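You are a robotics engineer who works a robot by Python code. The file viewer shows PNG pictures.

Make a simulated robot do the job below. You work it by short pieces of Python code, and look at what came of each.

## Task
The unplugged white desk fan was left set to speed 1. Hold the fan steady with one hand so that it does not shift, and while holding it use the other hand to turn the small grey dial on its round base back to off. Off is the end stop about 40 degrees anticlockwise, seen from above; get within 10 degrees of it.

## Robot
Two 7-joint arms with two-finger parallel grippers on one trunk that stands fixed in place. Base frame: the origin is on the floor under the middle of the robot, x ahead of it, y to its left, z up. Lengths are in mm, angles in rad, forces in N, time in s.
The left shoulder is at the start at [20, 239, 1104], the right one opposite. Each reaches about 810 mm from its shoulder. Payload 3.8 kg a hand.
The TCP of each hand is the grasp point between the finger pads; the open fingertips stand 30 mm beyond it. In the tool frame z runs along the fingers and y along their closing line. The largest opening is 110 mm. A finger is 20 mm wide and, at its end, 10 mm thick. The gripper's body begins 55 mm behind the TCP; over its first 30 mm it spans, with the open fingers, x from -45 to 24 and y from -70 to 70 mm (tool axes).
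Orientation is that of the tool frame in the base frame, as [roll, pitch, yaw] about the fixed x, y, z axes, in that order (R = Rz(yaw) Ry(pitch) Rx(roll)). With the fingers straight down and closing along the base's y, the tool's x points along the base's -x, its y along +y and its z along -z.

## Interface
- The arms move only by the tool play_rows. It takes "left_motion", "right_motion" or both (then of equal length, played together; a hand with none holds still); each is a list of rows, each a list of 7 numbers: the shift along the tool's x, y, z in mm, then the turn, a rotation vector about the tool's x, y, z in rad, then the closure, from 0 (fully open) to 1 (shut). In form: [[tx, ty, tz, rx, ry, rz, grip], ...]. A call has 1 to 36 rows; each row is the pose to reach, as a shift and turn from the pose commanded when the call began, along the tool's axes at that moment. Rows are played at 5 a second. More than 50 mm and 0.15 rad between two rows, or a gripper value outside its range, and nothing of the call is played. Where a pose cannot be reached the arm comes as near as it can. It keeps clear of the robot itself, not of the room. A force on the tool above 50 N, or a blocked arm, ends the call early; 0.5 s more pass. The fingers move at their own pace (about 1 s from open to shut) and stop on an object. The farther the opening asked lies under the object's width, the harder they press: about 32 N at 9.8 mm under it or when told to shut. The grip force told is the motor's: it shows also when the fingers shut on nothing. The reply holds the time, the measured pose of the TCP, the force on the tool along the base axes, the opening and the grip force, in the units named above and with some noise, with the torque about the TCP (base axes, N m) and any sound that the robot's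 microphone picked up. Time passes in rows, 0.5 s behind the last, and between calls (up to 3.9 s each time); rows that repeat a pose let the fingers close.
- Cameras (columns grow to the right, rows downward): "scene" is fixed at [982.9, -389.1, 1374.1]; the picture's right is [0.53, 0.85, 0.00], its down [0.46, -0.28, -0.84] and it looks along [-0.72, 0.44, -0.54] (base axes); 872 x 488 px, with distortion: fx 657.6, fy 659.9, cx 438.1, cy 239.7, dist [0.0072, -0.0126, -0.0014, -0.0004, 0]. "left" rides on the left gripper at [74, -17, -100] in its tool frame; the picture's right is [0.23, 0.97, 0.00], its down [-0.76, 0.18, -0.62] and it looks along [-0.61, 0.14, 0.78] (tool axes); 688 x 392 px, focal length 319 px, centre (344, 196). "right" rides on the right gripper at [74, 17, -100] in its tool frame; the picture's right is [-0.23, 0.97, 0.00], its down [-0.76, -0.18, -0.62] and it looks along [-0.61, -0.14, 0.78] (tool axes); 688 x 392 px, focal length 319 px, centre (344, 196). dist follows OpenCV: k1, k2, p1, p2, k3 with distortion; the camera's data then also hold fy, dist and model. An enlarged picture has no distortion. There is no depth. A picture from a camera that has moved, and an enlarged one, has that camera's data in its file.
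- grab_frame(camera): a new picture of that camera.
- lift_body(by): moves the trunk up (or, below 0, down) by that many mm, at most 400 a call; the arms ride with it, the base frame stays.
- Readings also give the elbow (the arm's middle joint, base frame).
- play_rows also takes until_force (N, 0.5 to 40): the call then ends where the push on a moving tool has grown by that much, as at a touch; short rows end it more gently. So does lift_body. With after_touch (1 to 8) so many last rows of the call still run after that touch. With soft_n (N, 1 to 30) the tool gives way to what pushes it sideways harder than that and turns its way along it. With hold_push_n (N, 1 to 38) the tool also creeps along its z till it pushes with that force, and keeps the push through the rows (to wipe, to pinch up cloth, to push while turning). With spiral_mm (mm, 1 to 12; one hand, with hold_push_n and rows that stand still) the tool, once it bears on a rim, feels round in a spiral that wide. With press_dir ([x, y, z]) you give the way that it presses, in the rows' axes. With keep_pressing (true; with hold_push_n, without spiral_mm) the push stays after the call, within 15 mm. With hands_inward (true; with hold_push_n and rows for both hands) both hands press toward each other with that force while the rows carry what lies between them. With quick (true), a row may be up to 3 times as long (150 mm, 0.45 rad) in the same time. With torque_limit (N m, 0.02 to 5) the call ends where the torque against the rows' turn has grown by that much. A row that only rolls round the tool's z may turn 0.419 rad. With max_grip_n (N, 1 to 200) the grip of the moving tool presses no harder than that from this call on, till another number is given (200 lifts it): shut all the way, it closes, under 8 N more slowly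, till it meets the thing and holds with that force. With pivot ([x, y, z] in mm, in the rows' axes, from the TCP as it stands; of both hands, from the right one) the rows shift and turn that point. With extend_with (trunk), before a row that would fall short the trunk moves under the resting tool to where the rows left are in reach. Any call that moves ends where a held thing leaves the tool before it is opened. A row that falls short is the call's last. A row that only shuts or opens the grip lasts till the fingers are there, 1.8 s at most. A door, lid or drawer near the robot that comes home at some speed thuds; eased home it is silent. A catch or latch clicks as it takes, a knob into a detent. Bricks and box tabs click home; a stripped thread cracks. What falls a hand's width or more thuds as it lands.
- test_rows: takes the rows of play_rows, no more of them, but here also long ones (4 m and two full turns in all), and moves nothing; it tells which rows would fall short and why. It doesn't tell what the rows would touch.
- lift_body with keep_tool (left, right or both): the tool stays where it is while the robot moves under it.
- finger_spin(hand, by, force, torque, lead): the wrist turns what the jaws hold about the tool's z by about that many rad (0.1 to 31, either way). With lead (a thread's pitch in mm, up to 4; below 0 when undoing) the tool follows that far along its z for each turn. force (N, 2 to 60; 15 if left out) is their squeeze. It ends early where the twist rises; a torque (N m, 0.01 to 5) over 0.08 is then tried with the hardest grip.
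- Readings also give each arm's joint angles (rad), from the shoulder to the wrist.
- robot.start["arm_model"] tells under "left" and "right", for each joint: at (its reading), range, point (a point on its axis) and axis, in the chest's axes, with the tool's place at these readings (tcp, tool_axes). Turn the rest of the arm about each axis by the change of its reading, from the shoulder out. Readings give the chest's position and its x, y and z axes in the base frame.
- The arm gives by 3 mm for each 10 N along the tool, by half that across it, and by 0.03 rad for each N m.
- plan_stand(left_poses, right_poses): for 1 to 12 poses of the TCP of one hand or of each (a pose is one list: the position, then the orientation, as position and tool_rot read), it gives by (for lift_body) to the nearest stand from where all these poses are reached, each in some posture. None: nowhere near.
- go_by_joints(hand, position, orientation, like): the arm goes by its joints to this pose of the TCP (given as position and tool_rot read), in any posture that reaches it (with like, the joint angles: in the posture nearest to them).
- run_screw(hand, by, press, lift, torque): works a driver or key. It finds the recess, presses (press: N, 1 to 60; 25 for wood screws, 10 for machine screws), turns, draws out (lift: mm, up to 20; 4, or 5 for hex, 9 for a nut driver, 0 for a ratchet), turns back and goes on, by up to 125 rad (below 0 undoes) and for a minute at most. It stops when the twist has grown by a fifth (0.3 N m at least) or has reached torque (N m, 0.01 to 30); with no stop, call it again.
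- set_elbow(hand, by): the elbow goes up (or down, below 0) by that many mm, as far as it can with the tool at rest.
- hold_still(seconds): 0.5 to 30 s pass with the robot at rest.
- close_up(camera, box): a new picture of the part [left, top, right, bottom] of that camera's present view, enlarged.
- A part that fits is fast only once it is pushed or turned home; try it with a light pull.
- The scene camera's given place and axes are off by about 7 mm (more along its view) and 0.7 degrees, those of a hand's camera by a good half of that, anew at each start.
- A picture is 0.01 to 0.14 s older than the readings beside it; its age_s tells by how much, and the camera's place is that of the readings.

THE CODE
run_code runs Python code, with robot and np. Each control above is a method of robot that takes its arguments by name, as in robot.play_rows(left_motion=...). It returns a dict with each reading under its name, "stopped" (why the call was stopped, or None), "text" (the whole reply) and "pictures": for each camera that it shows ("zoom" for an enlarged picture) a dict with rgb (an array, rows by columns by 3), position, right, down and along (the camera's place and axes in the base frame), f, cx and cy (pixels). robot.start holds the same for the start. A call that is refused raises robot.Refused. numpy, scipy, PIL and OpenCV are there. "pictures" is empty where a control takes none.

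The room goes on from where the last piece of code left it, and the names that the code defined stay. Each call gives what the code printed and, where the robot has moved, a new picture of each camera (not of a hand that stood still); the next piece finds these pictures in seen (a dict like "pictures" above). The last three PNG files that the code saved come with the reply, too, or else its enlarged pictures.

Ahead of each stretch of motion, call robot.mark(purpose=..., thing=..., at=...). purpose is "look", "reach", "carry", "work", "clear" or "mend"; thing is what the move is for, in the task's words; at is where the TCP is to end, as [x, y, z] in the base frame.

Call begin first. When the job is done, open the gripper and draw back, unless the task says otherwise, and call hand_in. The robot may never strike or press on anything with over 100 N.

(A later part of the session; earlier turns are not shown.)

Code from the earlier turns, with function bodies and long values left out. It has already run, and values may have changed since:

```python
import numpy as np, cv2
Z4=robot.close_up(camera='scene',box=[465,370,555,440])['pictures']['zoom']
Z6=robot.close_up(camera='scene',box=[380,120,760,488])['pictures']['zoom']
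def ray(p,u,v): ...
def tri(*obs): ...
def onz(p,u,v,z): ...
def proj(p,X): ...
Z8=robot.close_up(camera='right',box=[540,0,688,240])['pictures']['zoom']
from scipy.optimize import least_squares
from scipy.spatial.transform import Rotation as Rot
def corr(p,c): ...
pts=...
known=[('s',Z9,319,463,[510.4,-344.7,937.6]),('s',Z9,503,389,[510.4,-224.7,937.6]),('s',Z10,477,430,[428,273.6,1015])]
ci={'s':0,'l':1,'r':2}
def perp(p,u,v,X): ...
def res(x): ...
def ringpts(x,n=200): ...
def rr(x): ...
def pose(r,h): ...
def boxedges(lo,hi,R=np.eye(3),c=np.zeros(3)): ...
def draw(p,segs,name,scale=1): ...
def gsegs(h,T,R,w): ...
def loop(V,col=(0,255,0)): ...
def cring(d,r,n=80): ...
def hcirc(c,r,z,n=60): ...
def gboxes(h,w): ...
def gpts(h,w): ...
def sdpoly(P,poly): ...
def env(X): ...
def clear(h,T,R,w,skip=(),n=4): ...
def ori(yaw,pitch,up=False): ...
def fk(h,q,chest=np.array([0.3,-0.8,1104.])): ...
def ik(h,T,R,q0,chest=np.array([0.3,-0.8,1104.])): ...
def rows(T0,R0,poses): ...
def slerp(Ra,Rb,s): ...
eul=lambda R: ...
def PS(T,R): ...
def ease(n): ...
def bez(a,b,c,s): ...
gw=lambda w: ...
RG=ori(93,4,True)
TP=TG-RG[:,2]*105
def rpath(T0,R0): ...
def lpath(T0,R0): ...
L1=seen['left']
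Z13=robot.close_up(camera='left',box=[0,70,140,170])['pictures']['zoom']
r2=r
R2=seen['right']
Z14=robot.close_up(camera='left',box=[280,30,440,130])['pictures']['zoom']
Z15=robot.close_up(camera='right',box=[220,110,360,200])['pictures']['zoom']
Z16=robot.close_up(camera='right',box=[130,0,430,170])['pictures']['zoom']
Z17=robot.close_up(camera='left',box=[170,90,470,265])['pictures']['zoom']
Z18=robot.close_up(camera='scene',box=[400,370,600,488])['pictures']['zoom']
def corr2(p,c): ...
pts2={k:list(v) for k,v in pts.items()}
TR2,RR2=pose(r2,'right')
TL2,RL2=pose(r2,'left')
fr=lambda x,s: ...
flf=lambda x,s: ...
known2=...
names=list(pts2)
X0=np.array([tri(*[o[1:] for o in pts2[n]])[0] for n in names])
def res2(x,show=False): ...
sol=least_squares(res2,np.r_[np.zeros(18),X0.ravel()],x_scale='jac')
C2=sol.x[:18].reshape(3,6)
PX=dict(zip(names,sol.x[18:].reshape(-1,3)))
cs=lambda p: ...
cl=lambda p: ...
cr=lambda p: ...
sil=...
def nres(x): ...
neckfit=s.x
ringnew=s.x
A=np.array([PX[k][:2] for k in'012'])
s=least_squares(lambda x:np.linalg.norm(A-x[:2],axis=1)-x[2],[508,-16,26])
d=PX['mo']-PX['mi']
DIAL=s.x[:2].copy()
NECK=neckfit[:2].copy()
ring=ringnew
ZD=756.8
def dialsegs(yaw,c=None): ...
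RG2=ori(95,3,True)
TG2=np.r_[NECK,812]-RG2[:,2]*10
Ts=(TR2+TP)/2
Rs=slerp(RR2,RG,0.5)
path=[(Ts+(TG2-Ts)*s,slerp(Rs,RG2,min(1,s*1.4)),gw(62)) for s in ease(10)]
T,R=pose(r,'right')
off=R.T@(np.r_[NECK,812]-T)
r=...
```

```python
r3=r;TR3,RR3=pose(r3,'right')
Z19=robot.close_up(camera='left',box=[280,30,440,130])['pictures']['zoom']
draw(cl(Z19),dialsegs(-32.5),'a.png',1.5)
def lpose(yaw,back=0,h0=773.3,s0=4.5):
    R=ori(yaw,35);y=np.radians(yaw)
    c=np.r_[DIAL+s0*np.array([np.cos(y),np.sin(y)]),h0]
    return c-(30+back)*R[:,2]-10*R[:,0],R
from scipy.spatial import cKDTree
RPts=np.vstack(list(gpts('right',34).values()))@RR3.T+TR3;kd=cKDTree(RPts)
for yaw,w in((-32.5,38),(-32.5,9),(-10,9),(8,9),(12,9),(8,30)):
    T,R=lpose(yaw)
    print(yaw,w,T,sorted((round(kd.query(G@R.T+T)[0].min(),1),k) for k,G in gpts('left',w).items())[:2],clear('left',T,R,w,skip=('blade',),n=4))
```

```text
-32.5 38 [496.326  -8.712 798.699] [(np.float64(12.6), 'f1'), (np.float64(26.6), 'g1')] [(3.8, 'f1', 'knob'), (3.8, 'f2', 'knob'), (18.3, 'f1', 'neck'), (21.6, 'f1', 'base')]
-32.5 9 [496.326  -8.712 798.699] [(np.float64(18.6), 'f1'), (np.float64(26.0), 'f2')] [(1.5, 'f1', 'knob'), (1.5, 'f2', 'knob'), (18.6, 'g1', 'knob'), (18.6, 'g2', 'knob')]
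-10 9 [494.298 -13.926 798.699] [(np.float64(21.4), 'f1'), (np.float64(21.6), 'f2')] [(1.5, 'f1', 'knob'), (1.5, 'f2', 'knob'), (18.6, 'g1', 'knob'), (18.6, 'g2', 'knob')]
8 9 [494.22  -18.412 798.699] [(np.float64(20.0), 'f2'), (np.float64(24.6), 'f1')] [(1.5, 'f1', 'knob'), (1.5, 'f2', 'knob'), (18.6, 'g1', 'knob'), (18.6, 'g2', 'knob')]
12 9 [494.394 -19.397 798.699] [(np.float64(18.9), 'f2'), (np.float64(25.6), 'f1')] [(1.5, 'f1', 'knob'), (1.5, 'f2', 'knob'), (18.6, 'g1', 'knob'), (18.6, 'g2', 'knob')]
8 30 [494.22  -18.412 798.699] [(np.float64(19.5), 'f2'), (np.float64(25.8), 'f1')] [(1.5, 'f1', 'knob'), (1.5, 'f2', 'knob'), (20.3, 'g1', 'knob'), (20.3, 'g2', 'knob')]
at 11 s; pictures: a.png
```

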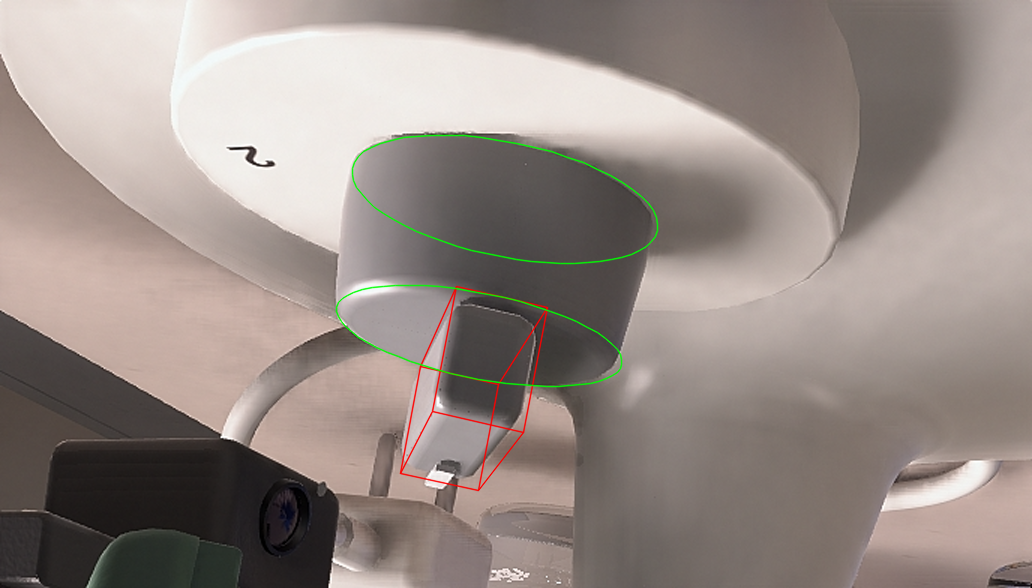

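```python
Ts,Rs=pose(r3,'left');TG3,RG3=lpose(-32.5,h0=773.8)
path=[(Ts+(TG3-Ts)*s,slerp(Rs,RG3,s),gw(38-12*min(1,2*s))) for s in ease(8)]
robot.mark(purpose='reach',thing='small grey dial',at=[float(a) for a in TG3])
r=robot.play_rows(left_motion=rows(Ts,Rs,path));print(r['text']);r4=r
T,R=pose(r,'left');print('err',T-TG3,'dial in tool',R.T@(np.r_[DIAL,778]-T),'corner',T+R@[10,0,30])
Z20=robot.close_up(camera='left',box=[250,50,450,220])['pictures']['zoom']
draw(cl(Z20),dialsegs(-32.5)+gsegs('left',T,R,r['left_gripper_width'])[:2],'a.png',1.8)
```

```text
t: 12.9
left_position: [497.0, -7.9, 800.0]
left_tool_rot: [3.139, 0.957, 2.572]
left_ft_force: [0.9, 0.4, 0.0]
left_torque: [-0.02, 0.0, 0.0]
left_gripper_width: 26.2
left_gripper_force: 0.0
left_joint angles: [1.405, 0.503, -1.464, 2.007, -2.506, 1.114, -2.053]
left_elbow: [314.5, 366.7, 889.4]
right_position: [574.7, -18.9, 809.8]
right_tool_rot: [3.092, -1.513, 1.702]
right_ft_force: [5.1, 2.5, -0.3]
right_torque: [-0.02, -0.05, 0.07]
right_gripper_width: 33.6
right_gripper_force: 24.8
right_joint angles: [1.101, 0.293, -0.88, 0.92, -0.784, 1.237, -1.438]
right_elbow: [307.8, -309.7, 807.2]
left joints allow a turn about the tool's z of: [2.269, -5.934]
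trunk travel left (down, up): [-31.0, 539.0]
chest position: [1.2, 0.2, 934.4]
chest axes: [[1.0, 0.0, -0.0005], [0.0, 1.0, -0.0001], [0.0005, 0.0001, 1.0]]
err [0.674 0.812 0.801] dial in tool [ 9.8   -1.076 24.284] corner [512.844 -17.954 774.546]
at 13 s; pictures: scene, left, a.png
```

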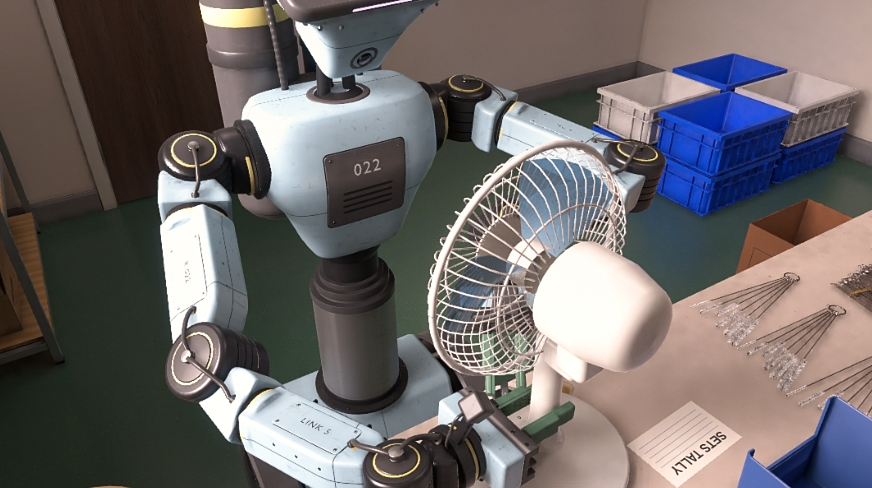

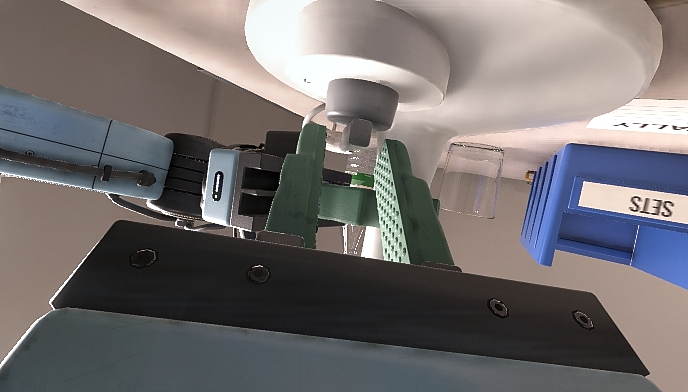

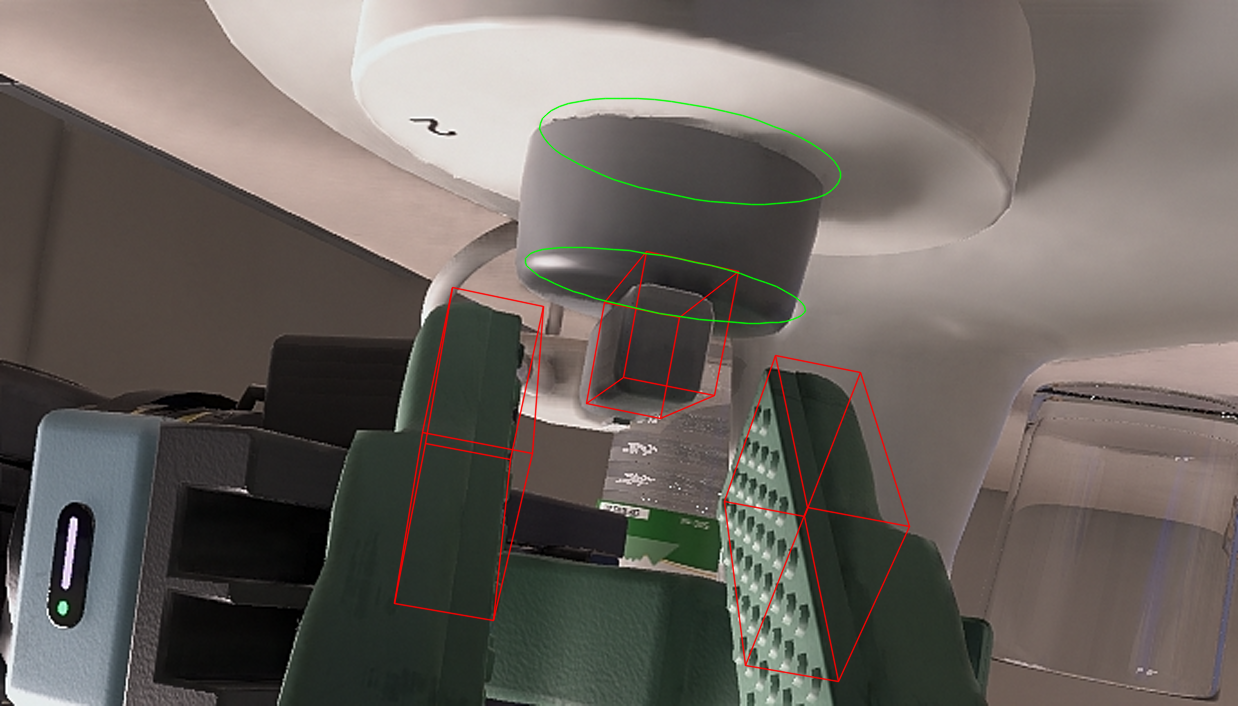

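```python
T,R=pose(r4,'left');Tg,Rg=lpose(-32.5,h0=773.4)
robot.mark(purpose='reach',thing='small grey dial',at=[float(a) for a in Tg])
r=robot.play_rows(left_motion=rows(T,R,[(Tg,R,1.0)]*6),max_grip_n=18);print(r['text']);r5=r
T,R=pose(r,'left');print('err',T-Tg,'dial in tool',R.T@(np.r_[DIAL,778]-T),'corner',T+R@[10,0,30])
Z21=robot.close_up(camera='left',box=[250,50,450,220])['pictures']['zoom']
```

```text
t: 14.1
left_position: [497.5, -8.9, 797.8]
left_tool_rot: [3.138, 0.959, 2.57]
left_ft_force: [-0.5, 0.2, -0.2]
left_mean force: [-0.35, -0.18, 0.53]
left_torque: [-0.03, 0.03, -0.04]
left_gripper_width: 8.9
left_gripper_force: 22.6
left_joint angles: [1.401, 0.503, -1.468, 2.009, -2.515, 1.11, -2.051]
left_elbow: [315.0, 368.7, 887.1]
right_position: [574.7, -18.9, 809.8]
right_tool_rot: [3.094, -1.513, 1.701]
right_ft_force: [4.5, 1.3, 0.2]
right_mean force: [5.06, 1.5, -0.01]
right_torque: [-0.05, 0.0, 0.06]
right_gripper_width: 33.6
right_gripper_force: 25.3
right_joint angles: [1.101, 0.293, -0.88, 0.92, -0.784, 1.236, -1.438]
right_elbow: [307.8, -309.7, 807.2]
left joints allow a turn about the tool's z of: [2.269, -5.934]
trunk travel left (down, up): [-31.0, 539.0]
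chest position: [1.1, 0.2, 934.4]
chest axes: [[1.0, 0.0, -0.0004], [0.0, 1.0, -0.0001], [0.0004, 0.0001, 1.0]]
err [ 1.174 -0.188 -0.999] dial in tool [ 8.599 -0.494 22.217] corner [513.382 -18.988 772.384]
at 14 s; pictures: scene, left, 053_zoom.png
```

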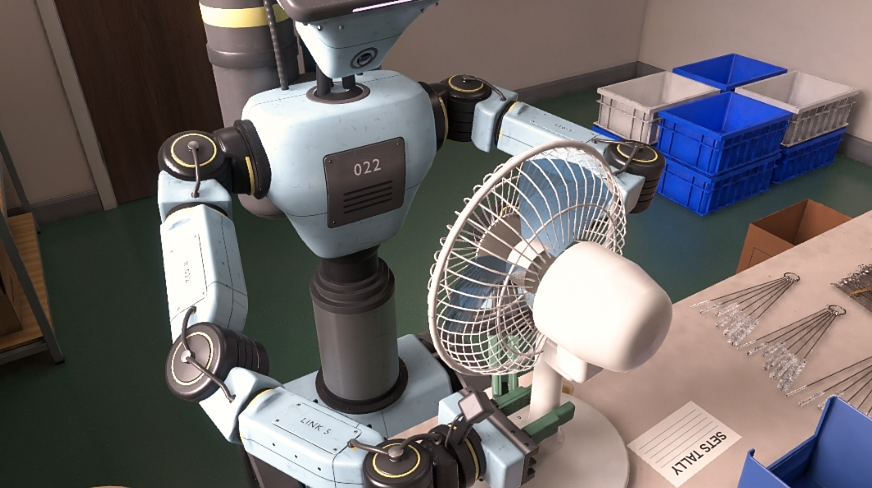

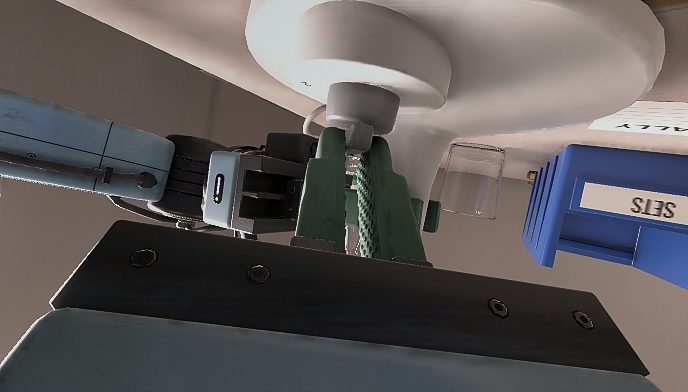

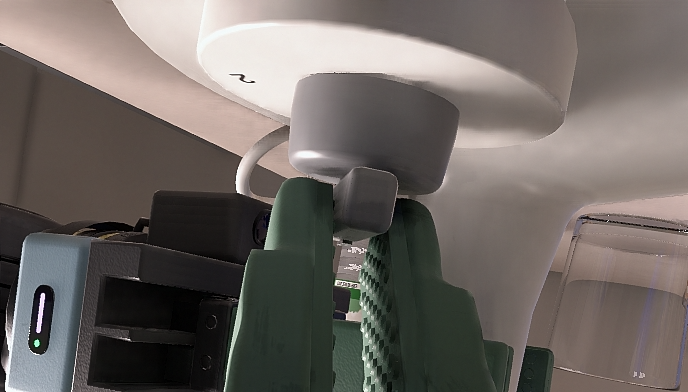

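```python
T,R=pose(r5,'left');piv=T+R@np.array([8.8,0,22.6])
path=[]
for s in ease(15):
    Q=Rot.from_euler('z',39.7*s,degrees=True).as_matrix();path.append((piv+Q@(T-piv),Q@R,1.0))
rw=rows(T,R,path);t=robot.test_rows(left_motion=rw)['text'];print(t)
if 'every row is in reach' in t:
    robot.mark(purpose='work',thing='small grey dial: turn it back to off',at=[float(a) for a in path[-1][0]])
    r=robot.play_rows(left_motion=rw,torque_limit=0.3);print(r['text']);r6=r
    T,R=pose(r,'left');print('yaw',np.degrees(np.arctan2(-R[0,1],R[1,1])),'dial in tool',R.T@(np.r_[DIAL,778]-T))
    Z22=robot.close_up(camera='left',box=[250,50,450,220])['pictures']['zoom']
    Z23=robot.close_up(camera='scene',box=[440,340,600,450])['pictures']['zoom']
```

```text
every row is in reach
t: 17.9
left_position: [493.8, -18.1, 799.0]
left_tool_rot: [-3.141, 0.963, -3.019]
left_ft_force: [2.9, -1.6, 1.4]
left_torque: [-0.02, -0.01, -0.14]
left_gripper_width: 8.9
left_gripper_force: 21.8
left_joint angles: [1.545, 0.161, -1.627, 1.841, -2.555, 1.731, -1.393]
left_elbow: [340.0, 261.9, 924.2]
right_position: [574.5, -18.9, 809.8]
right_tool_rot: [3.096, -1.513, 1.699]
right_ft_force: [0.6, 0.9, 0.8]
right_torque: [0.05, 0.01, 0.04]
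right_gripper_width: 33.6
right_gripper_force: 25.0
right_joint angles: [1.101, 0.293, -0.88, 0.922, -0.784, 1.234, -1.436]
right_elbow: [307.8, -309.7, 807.2]
left joints allow a turn about the tool's z of: [2.269, -4.712]
trunk travel left (down, up): [-30.0, 540.0]
chest position: [0.7, -0.9, 933.7]
chest axes: [[1.0, 0.0, -0.0002], [0.0, 1.0, 0.0001], [0.0002, -0.0001, 1.0]]
heard: click
stopped in row 15 (left hand): the torque grew by the amount asked; the commanded pose is now the measured one
yaw 6.996166430960635 dial in tool [ 8.836 -0.102 24.073]
at 18 s; pictures: scene, left, 057_zoom.png, 058_zoom.png
```

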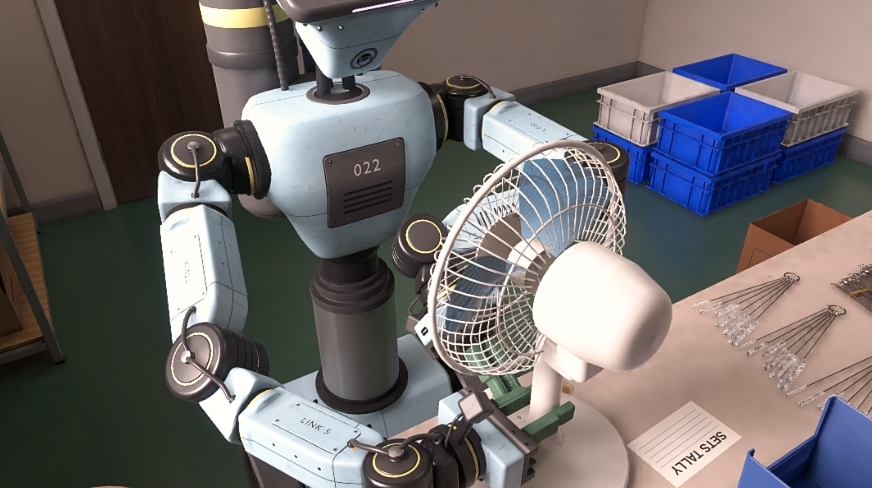

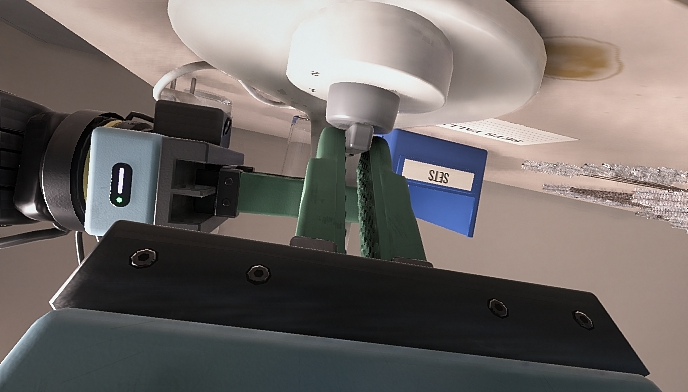

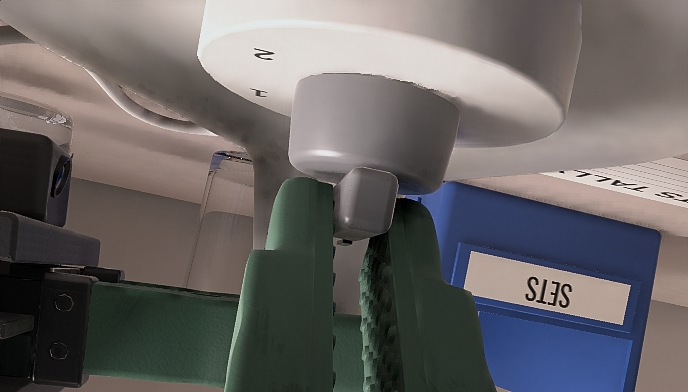

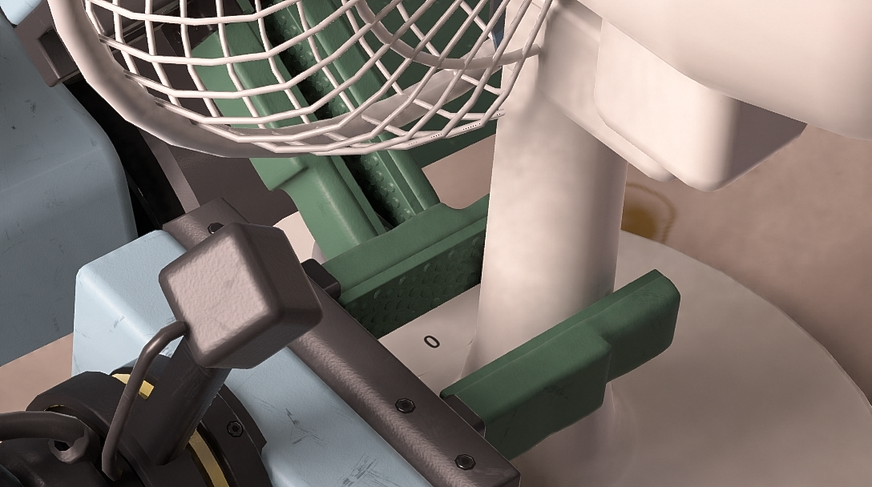

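```python
T,R=pose(r6,'left')
Tend=T-R[:,2]*115+np.array([0,45,0])
path=[(T,R,gw(32))]*3+[(bez(T,T-R[:,2]*80,Tend,s),R,gw(32+78*np.clip((s-0.25)/0.5,0,1))) for s in ease(9)]
for T_,R_,g in path[2:]:
    w=110*(1-g);print(T_.round(),round(w),min(round(kd.query(G@R_.T+T_)[0].min(),1) for G in gpts('left',w).values()),clear('left',T_,R_,w,skip=('blade','knob'),n=2))
rw=rows(T,R,path);t=robot.test_rows(left_motion=rw)['text'];print(t)
if 'every row is in reach' in t:
    robot.mark(purpose='clear',thing='small grey dial',at=[float(a) for a in Tend])
    r=robot.play_rows(left_motion=rw);print(r['text']);r7=r
    Z24=robot.close_up(camera='scene',box=[440,340,600,450])['pictures']['zoom']
    uv=proj(cl(robot.grab_frame(camera='left')['pictures']['left']),np.r_[DIAL,772])[0]
    Z25=robot.close_up(camera='left',box=[int(uv[0]-60),max(0,int(uv[1]-35)),int(uv[0]+60),int(uv[1]+35)])['pictures']['zoom']
    draw(cl(Z25),dialsegs(6.7),'a.png',1.5);draw(cs(Z24),dialsegs(6.7),'b.png',1.2)
```

```text
[494. -18. 799.] 32 19.8 [(25.3, 'f2', 'base'), (25.4, 'f1', 'base')]
[485. -19. 806.] 32 26.8 [(33.7, 'f1', 'base'), (33.7, 'f2', 'base')]
[472. -19. 814.] 32 39.2 [(44.9, 'f2', 'base'), (45.1, 'f1', 'base')]
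[458. -18. 824.] 39 45.6 [(54.8, 'f2', 'cage'), (56.2, 'f1', 'cage')]
[444. -16. 834.] 60 50.0 [(57.5, 'f2', 'cage'), (60.6, 'f1', 'cage')]
[431. -11. 843.] 82 57.7 [(60.9, 'f2', 'cage'), (67.0, 'f1', 'cage')]
[420.  -5. 851.] 103 66.2 [(66.0, 'f2', 'cage'), (75.7, 'f1', 'cage')]
[411.   2. 857.] 110 76.2 [(69.8, 'f2', 'cage'), (82.2, 'g2', 'cage')]
[404.  10. 862.] 110 85.3 [(72.1, 'f2', 'cage'), (84.9, 'g2', 'cage')]
[400.  15. 865.] 110 91.8 [(73.6, 'f2', 'cage'), (87.0, 'g2', 'cage')]
every row is in reach
t: 21.0
left_position: [400.0, 15.0, 862.1]
left_tool_rot: [3.139, 0.962, -3.018]
left_ft_force: [-0.1, -0.4, 1.0]
left_torque: [0.02, 0.01, -0.01]
left_gripper_width: 110.3
left_gripper_force: 0.0
left_joint angles: [2.007, 0.192, -1.784, 2.203, -2.115, 1.728, -1.019]
left_elbow: [316.5, 273.1, 1064.5]
right_position: [574.5, -18.8, 809.8]
right_tool_rot: [3.098, -1.513, 1.698]
right_ft_force: [-0.8, -0.4, 0.1]
right_torque: [0.04, 0.02, -0.01]
right_gripper_width: 33.6
right_gripper_force: 25.7
right_joint angles: [1.101, 0.293, -0.88, 0.918, -0.784, 1.237, -1.436]
right_elbow: [307.8, -309.7, 807.2]
left joints allow a turn about the tool's z of: [2.269, -4.189]
trunk travel left (down, up): [-30.0, 540.0]
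chest position: [0.6, -0.9, 933.8]
chest axes: [[1.0, 0.0, 0.0], [0.0, 1.0, 0.0001], [0.0, -0.0001, 1.0]]
at 21 s; pictures: scene, left, a.png, b.png
```

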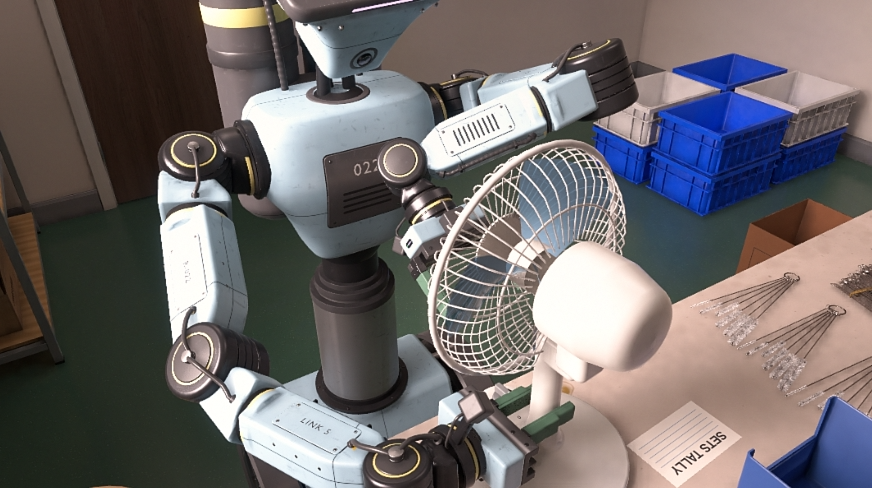

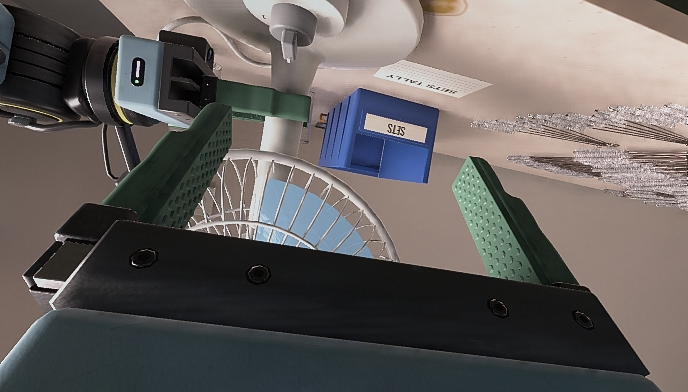

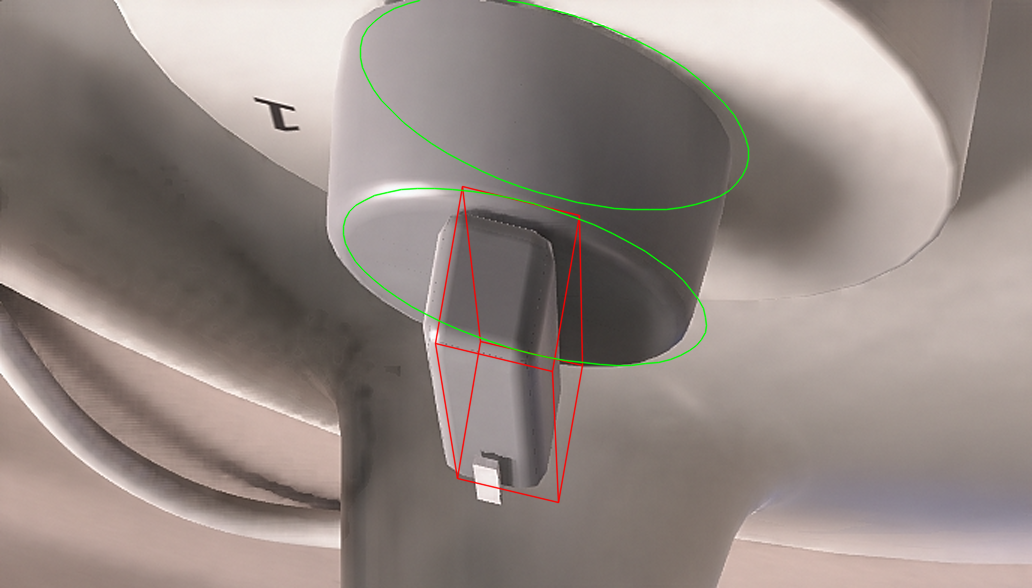

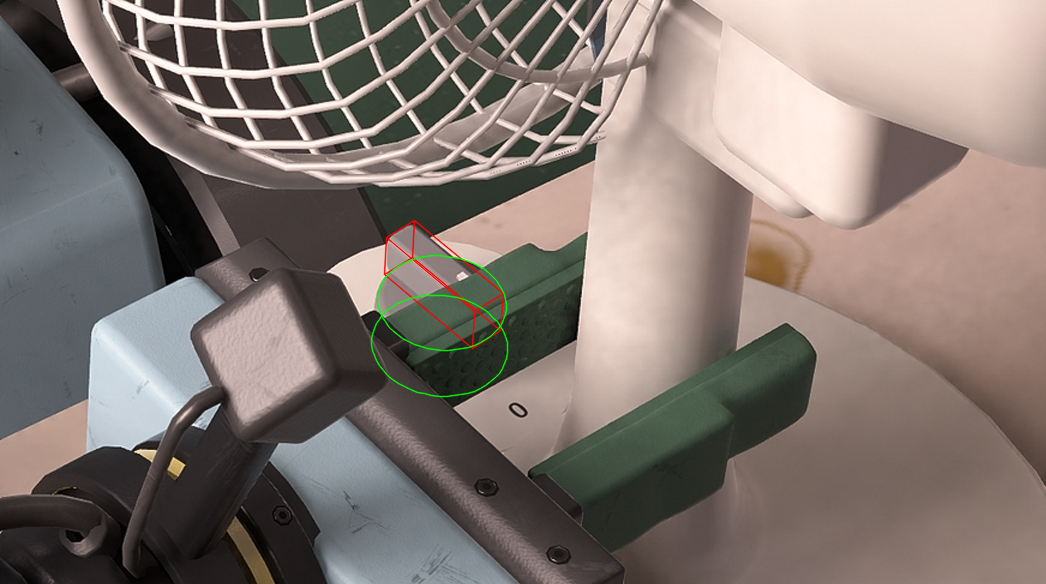

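```python
T,R=pose(r7,'right')
Tend=np.array([560,-200,830.]);Rend=ori(90,4,True)
path=[(T,R,gw(62))]*3+[(bez(T,T-R[:,2]*130,Tend,s),slerp(R,Rend,s*s),gw(62+48*np.clip((s-0.35)/0.45,0,1))) for s in ease(12)]
ok=True
for T_,R_,g in path[2:]:
    w=110*(1-g);c=clear('right',T_,R_,w,n=3);print(T_.round(),round(w),c);ok&=c[0][0]>8
rw=rows(T,R,path);t=robot.test_rows(right_motion=rw)['text'];print(t)
if ok and 'every row is in reach' in t:
    robot.mark(purpose='clear',thing='white desk fan',at=[float(a) for a in Tend])
    r=robot.play_rows(right_motion=rw);print(r['text']);r8=r
    Z26=robot.close_up(camera='scene',box=[465,370,555,440])['pictures']['zoom']
    Z27=robot.close_up(camera='scene',box=[380,120,760,488])['pictures']['zoom']
```

```text
[574. -19. 810.] 62 [(12.1, 'f2', 'neck'), (13.6, 'g2', 'neck'), (13.8, 'f1', 'neck')]
[576. -32. 811.] 62 [(12.4, 'f2', 'neck'), (13.9, 'f1', 'neck'), (18.3, 'f2', 'blade')]
[577. -49. 812.] 62 [(14.0, 'f2', 'neck'), (14.9, 'f1', 'neck'), (19.3, 'f2', 'blade')]
[577. -68. 813.] 62 [(24.3, 'f1', 'neck'), (24.6, 'f2', 'neck'), (27.6, 'f2', 'blade')]
[578. -89. 815.] 62 [(32.0, 'f2', 'cage'), (39.7, 'f1', 'neck'), (40.3, 'g2', 'cage')]
[ 577. -109.  817.] 67 [(37.1, 'f2', 'cage'), (48.5, 'g2', 'cage'), (56.2, 'dark', 'table')]
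[ 576. -129.  819.] 78 [(43.8, 'f2', 'cage'), (57.8, 'g2', 'cage'), (58.4, 'dark', 'table')]
[ 574. -147.  821.] 89 [(52.4, 'f2', 'cage'), (60.6, 'dark', 'table'), (68.2, 'g2', 'cage')]
[ 572. -162.  823.] 100 [(61.6, 'f2', 'cage'), (63.2, 'dark', 'table'), (78.6, 'g2', 'cage')]
[ 569. -176.  825.] 110 [(67.9, 'dark', 'table'), (70.7, 'f2', 'cage'), (86.4, 'rail', 'table')]
[ 566. -186.  827.] 110 [(73.6, 'dark', 'table'), (76.9, 'f2', 'cage'), (90.4, 'rail', 'table')]
[ 563. -194.  829.] 110 [(78.9, 'dark', 'table'), (81.9, 'f2', 'cage'), (94.6, 'rail', 'table')]
[ 560. -200.  830.] 110 [(83.0, 'dark', 'table'), (85.4, 'f2', 'cage'), (98.0, 'rail', 'table')]
every row is in reach
t: 24.6
left_position: [399.9, 15.3, 862.5]
left_tool_rot: [3.139, 0.962, -3.018]
left_ft_force: [-0.3, 0.4, 0.1]
left_torque: [0.0, 0.03, -0.03]
left_gripper_width: 110.3
left_gripper_force: 0.1
left_joint angles: [2.007, 0.192, -1.782, 2.203, -2.115, 1.73, -1.021]
left_elbow: [316.5, 273.1, 1064.5]
right_position: [559.6, -199.3, 832.6]
right_tool_rot: [3.12, -1.498, 1.588]
right_ft_force: [-0.1, 0.6, -0.1]
right_torque: [0.01, 0.01, 0.0]
right_gripper_width: 109.4
right_gripper_force: 0.1
right_joint angles: [1.037, 0.651, -0.757, 1.054, -0.7, 1.403, -1.398]
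right_elbow: [260.8, -419.7, 814.8]
right joints allow a turn about the tool's z of: [4.887, -1.745]
trunk travel left (down, up): [-30.0, 540.0]
chest position: [0.6, -0.9, 933.7]
chest axes: [[1.0, 0.0, 0.0], [0.0, 1.0, 0.0001], [0.0, -0.0001, 1.0]]
at 25 s; pictures: scene, right, 068_zoom.png, 069_zoom.png
```

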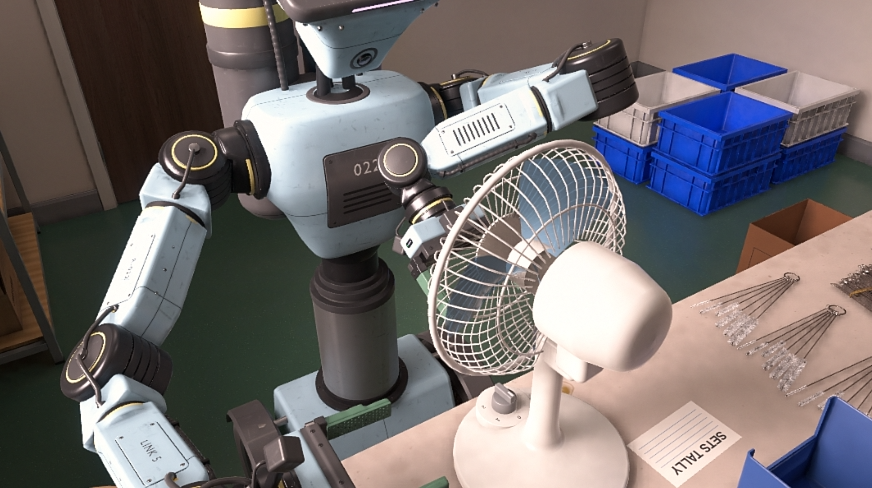

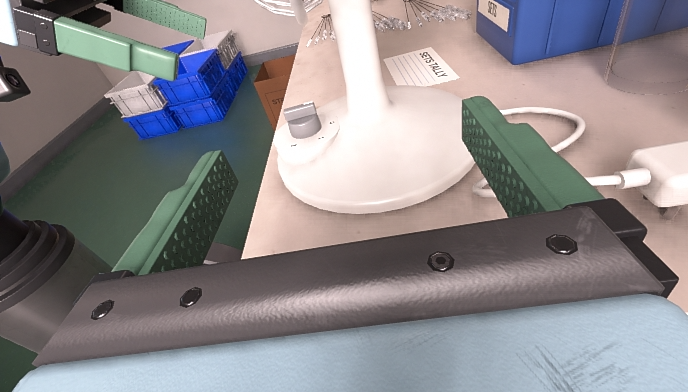

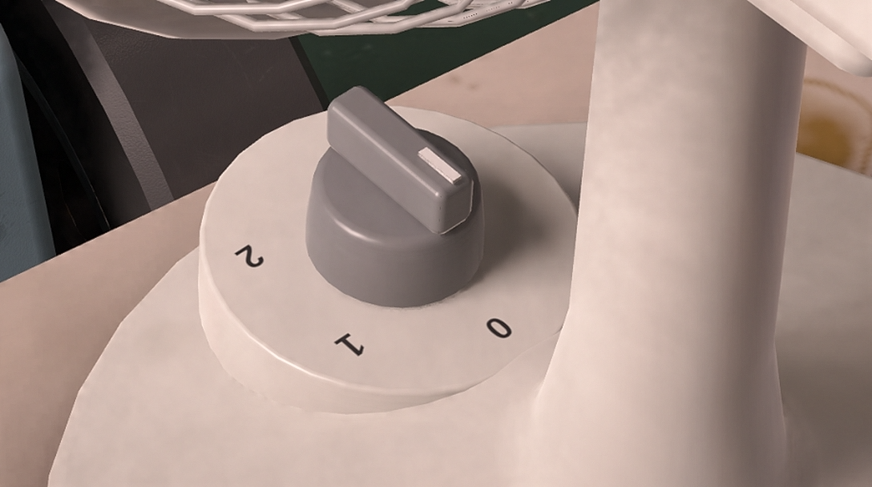

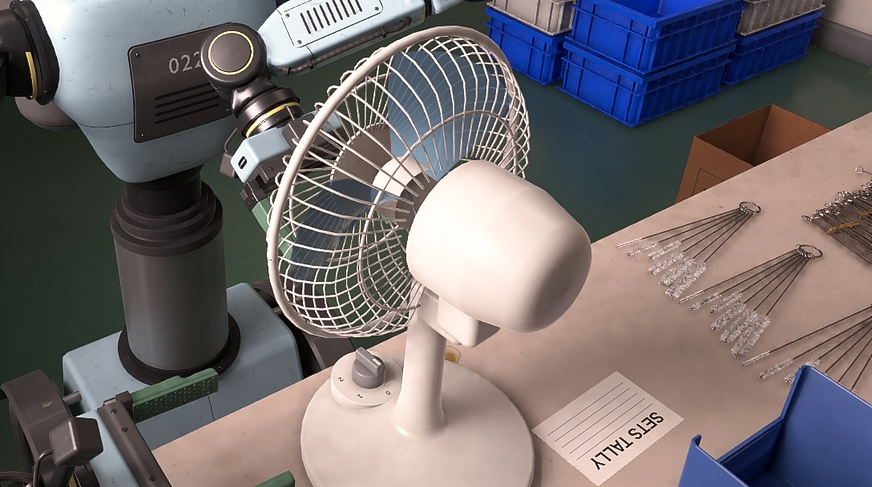

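```python
a=onz(cs(Z26),423,150,783.85);b=onz(cs(Z26),457,178,783.85)
ang=lambda d:round(float(np.degrees(np.arctan2(d[1],d[0]))),1)
print('pointer',ang(b-a),'from axis',ang(b[:2]-DIAL),'0 mark',ang(onz(cs(Z26),499,328,ZD)[:2]-DIAL),'start',ang(onz(cs(Z4),405,191,783.85)[:2]-DIAL))
print('shift',onz(cs(Z26),499,328,ZD)-onz(cs(Z4),499,329,ZD),onz(cs(Z26),249,256,ZD)-onz(cs(Z4),249,257,ZD))
```

```text
pointer 7.0 from axis 7.8 0 mark 7.6 start -33.9
shift [-0.185  0.14   0.   ] [-0.198  0.136  0.   ]
at 25 s; pictures: none, as the robot has not moved
```

Request:
hand_in()

```text
Handed in.
```

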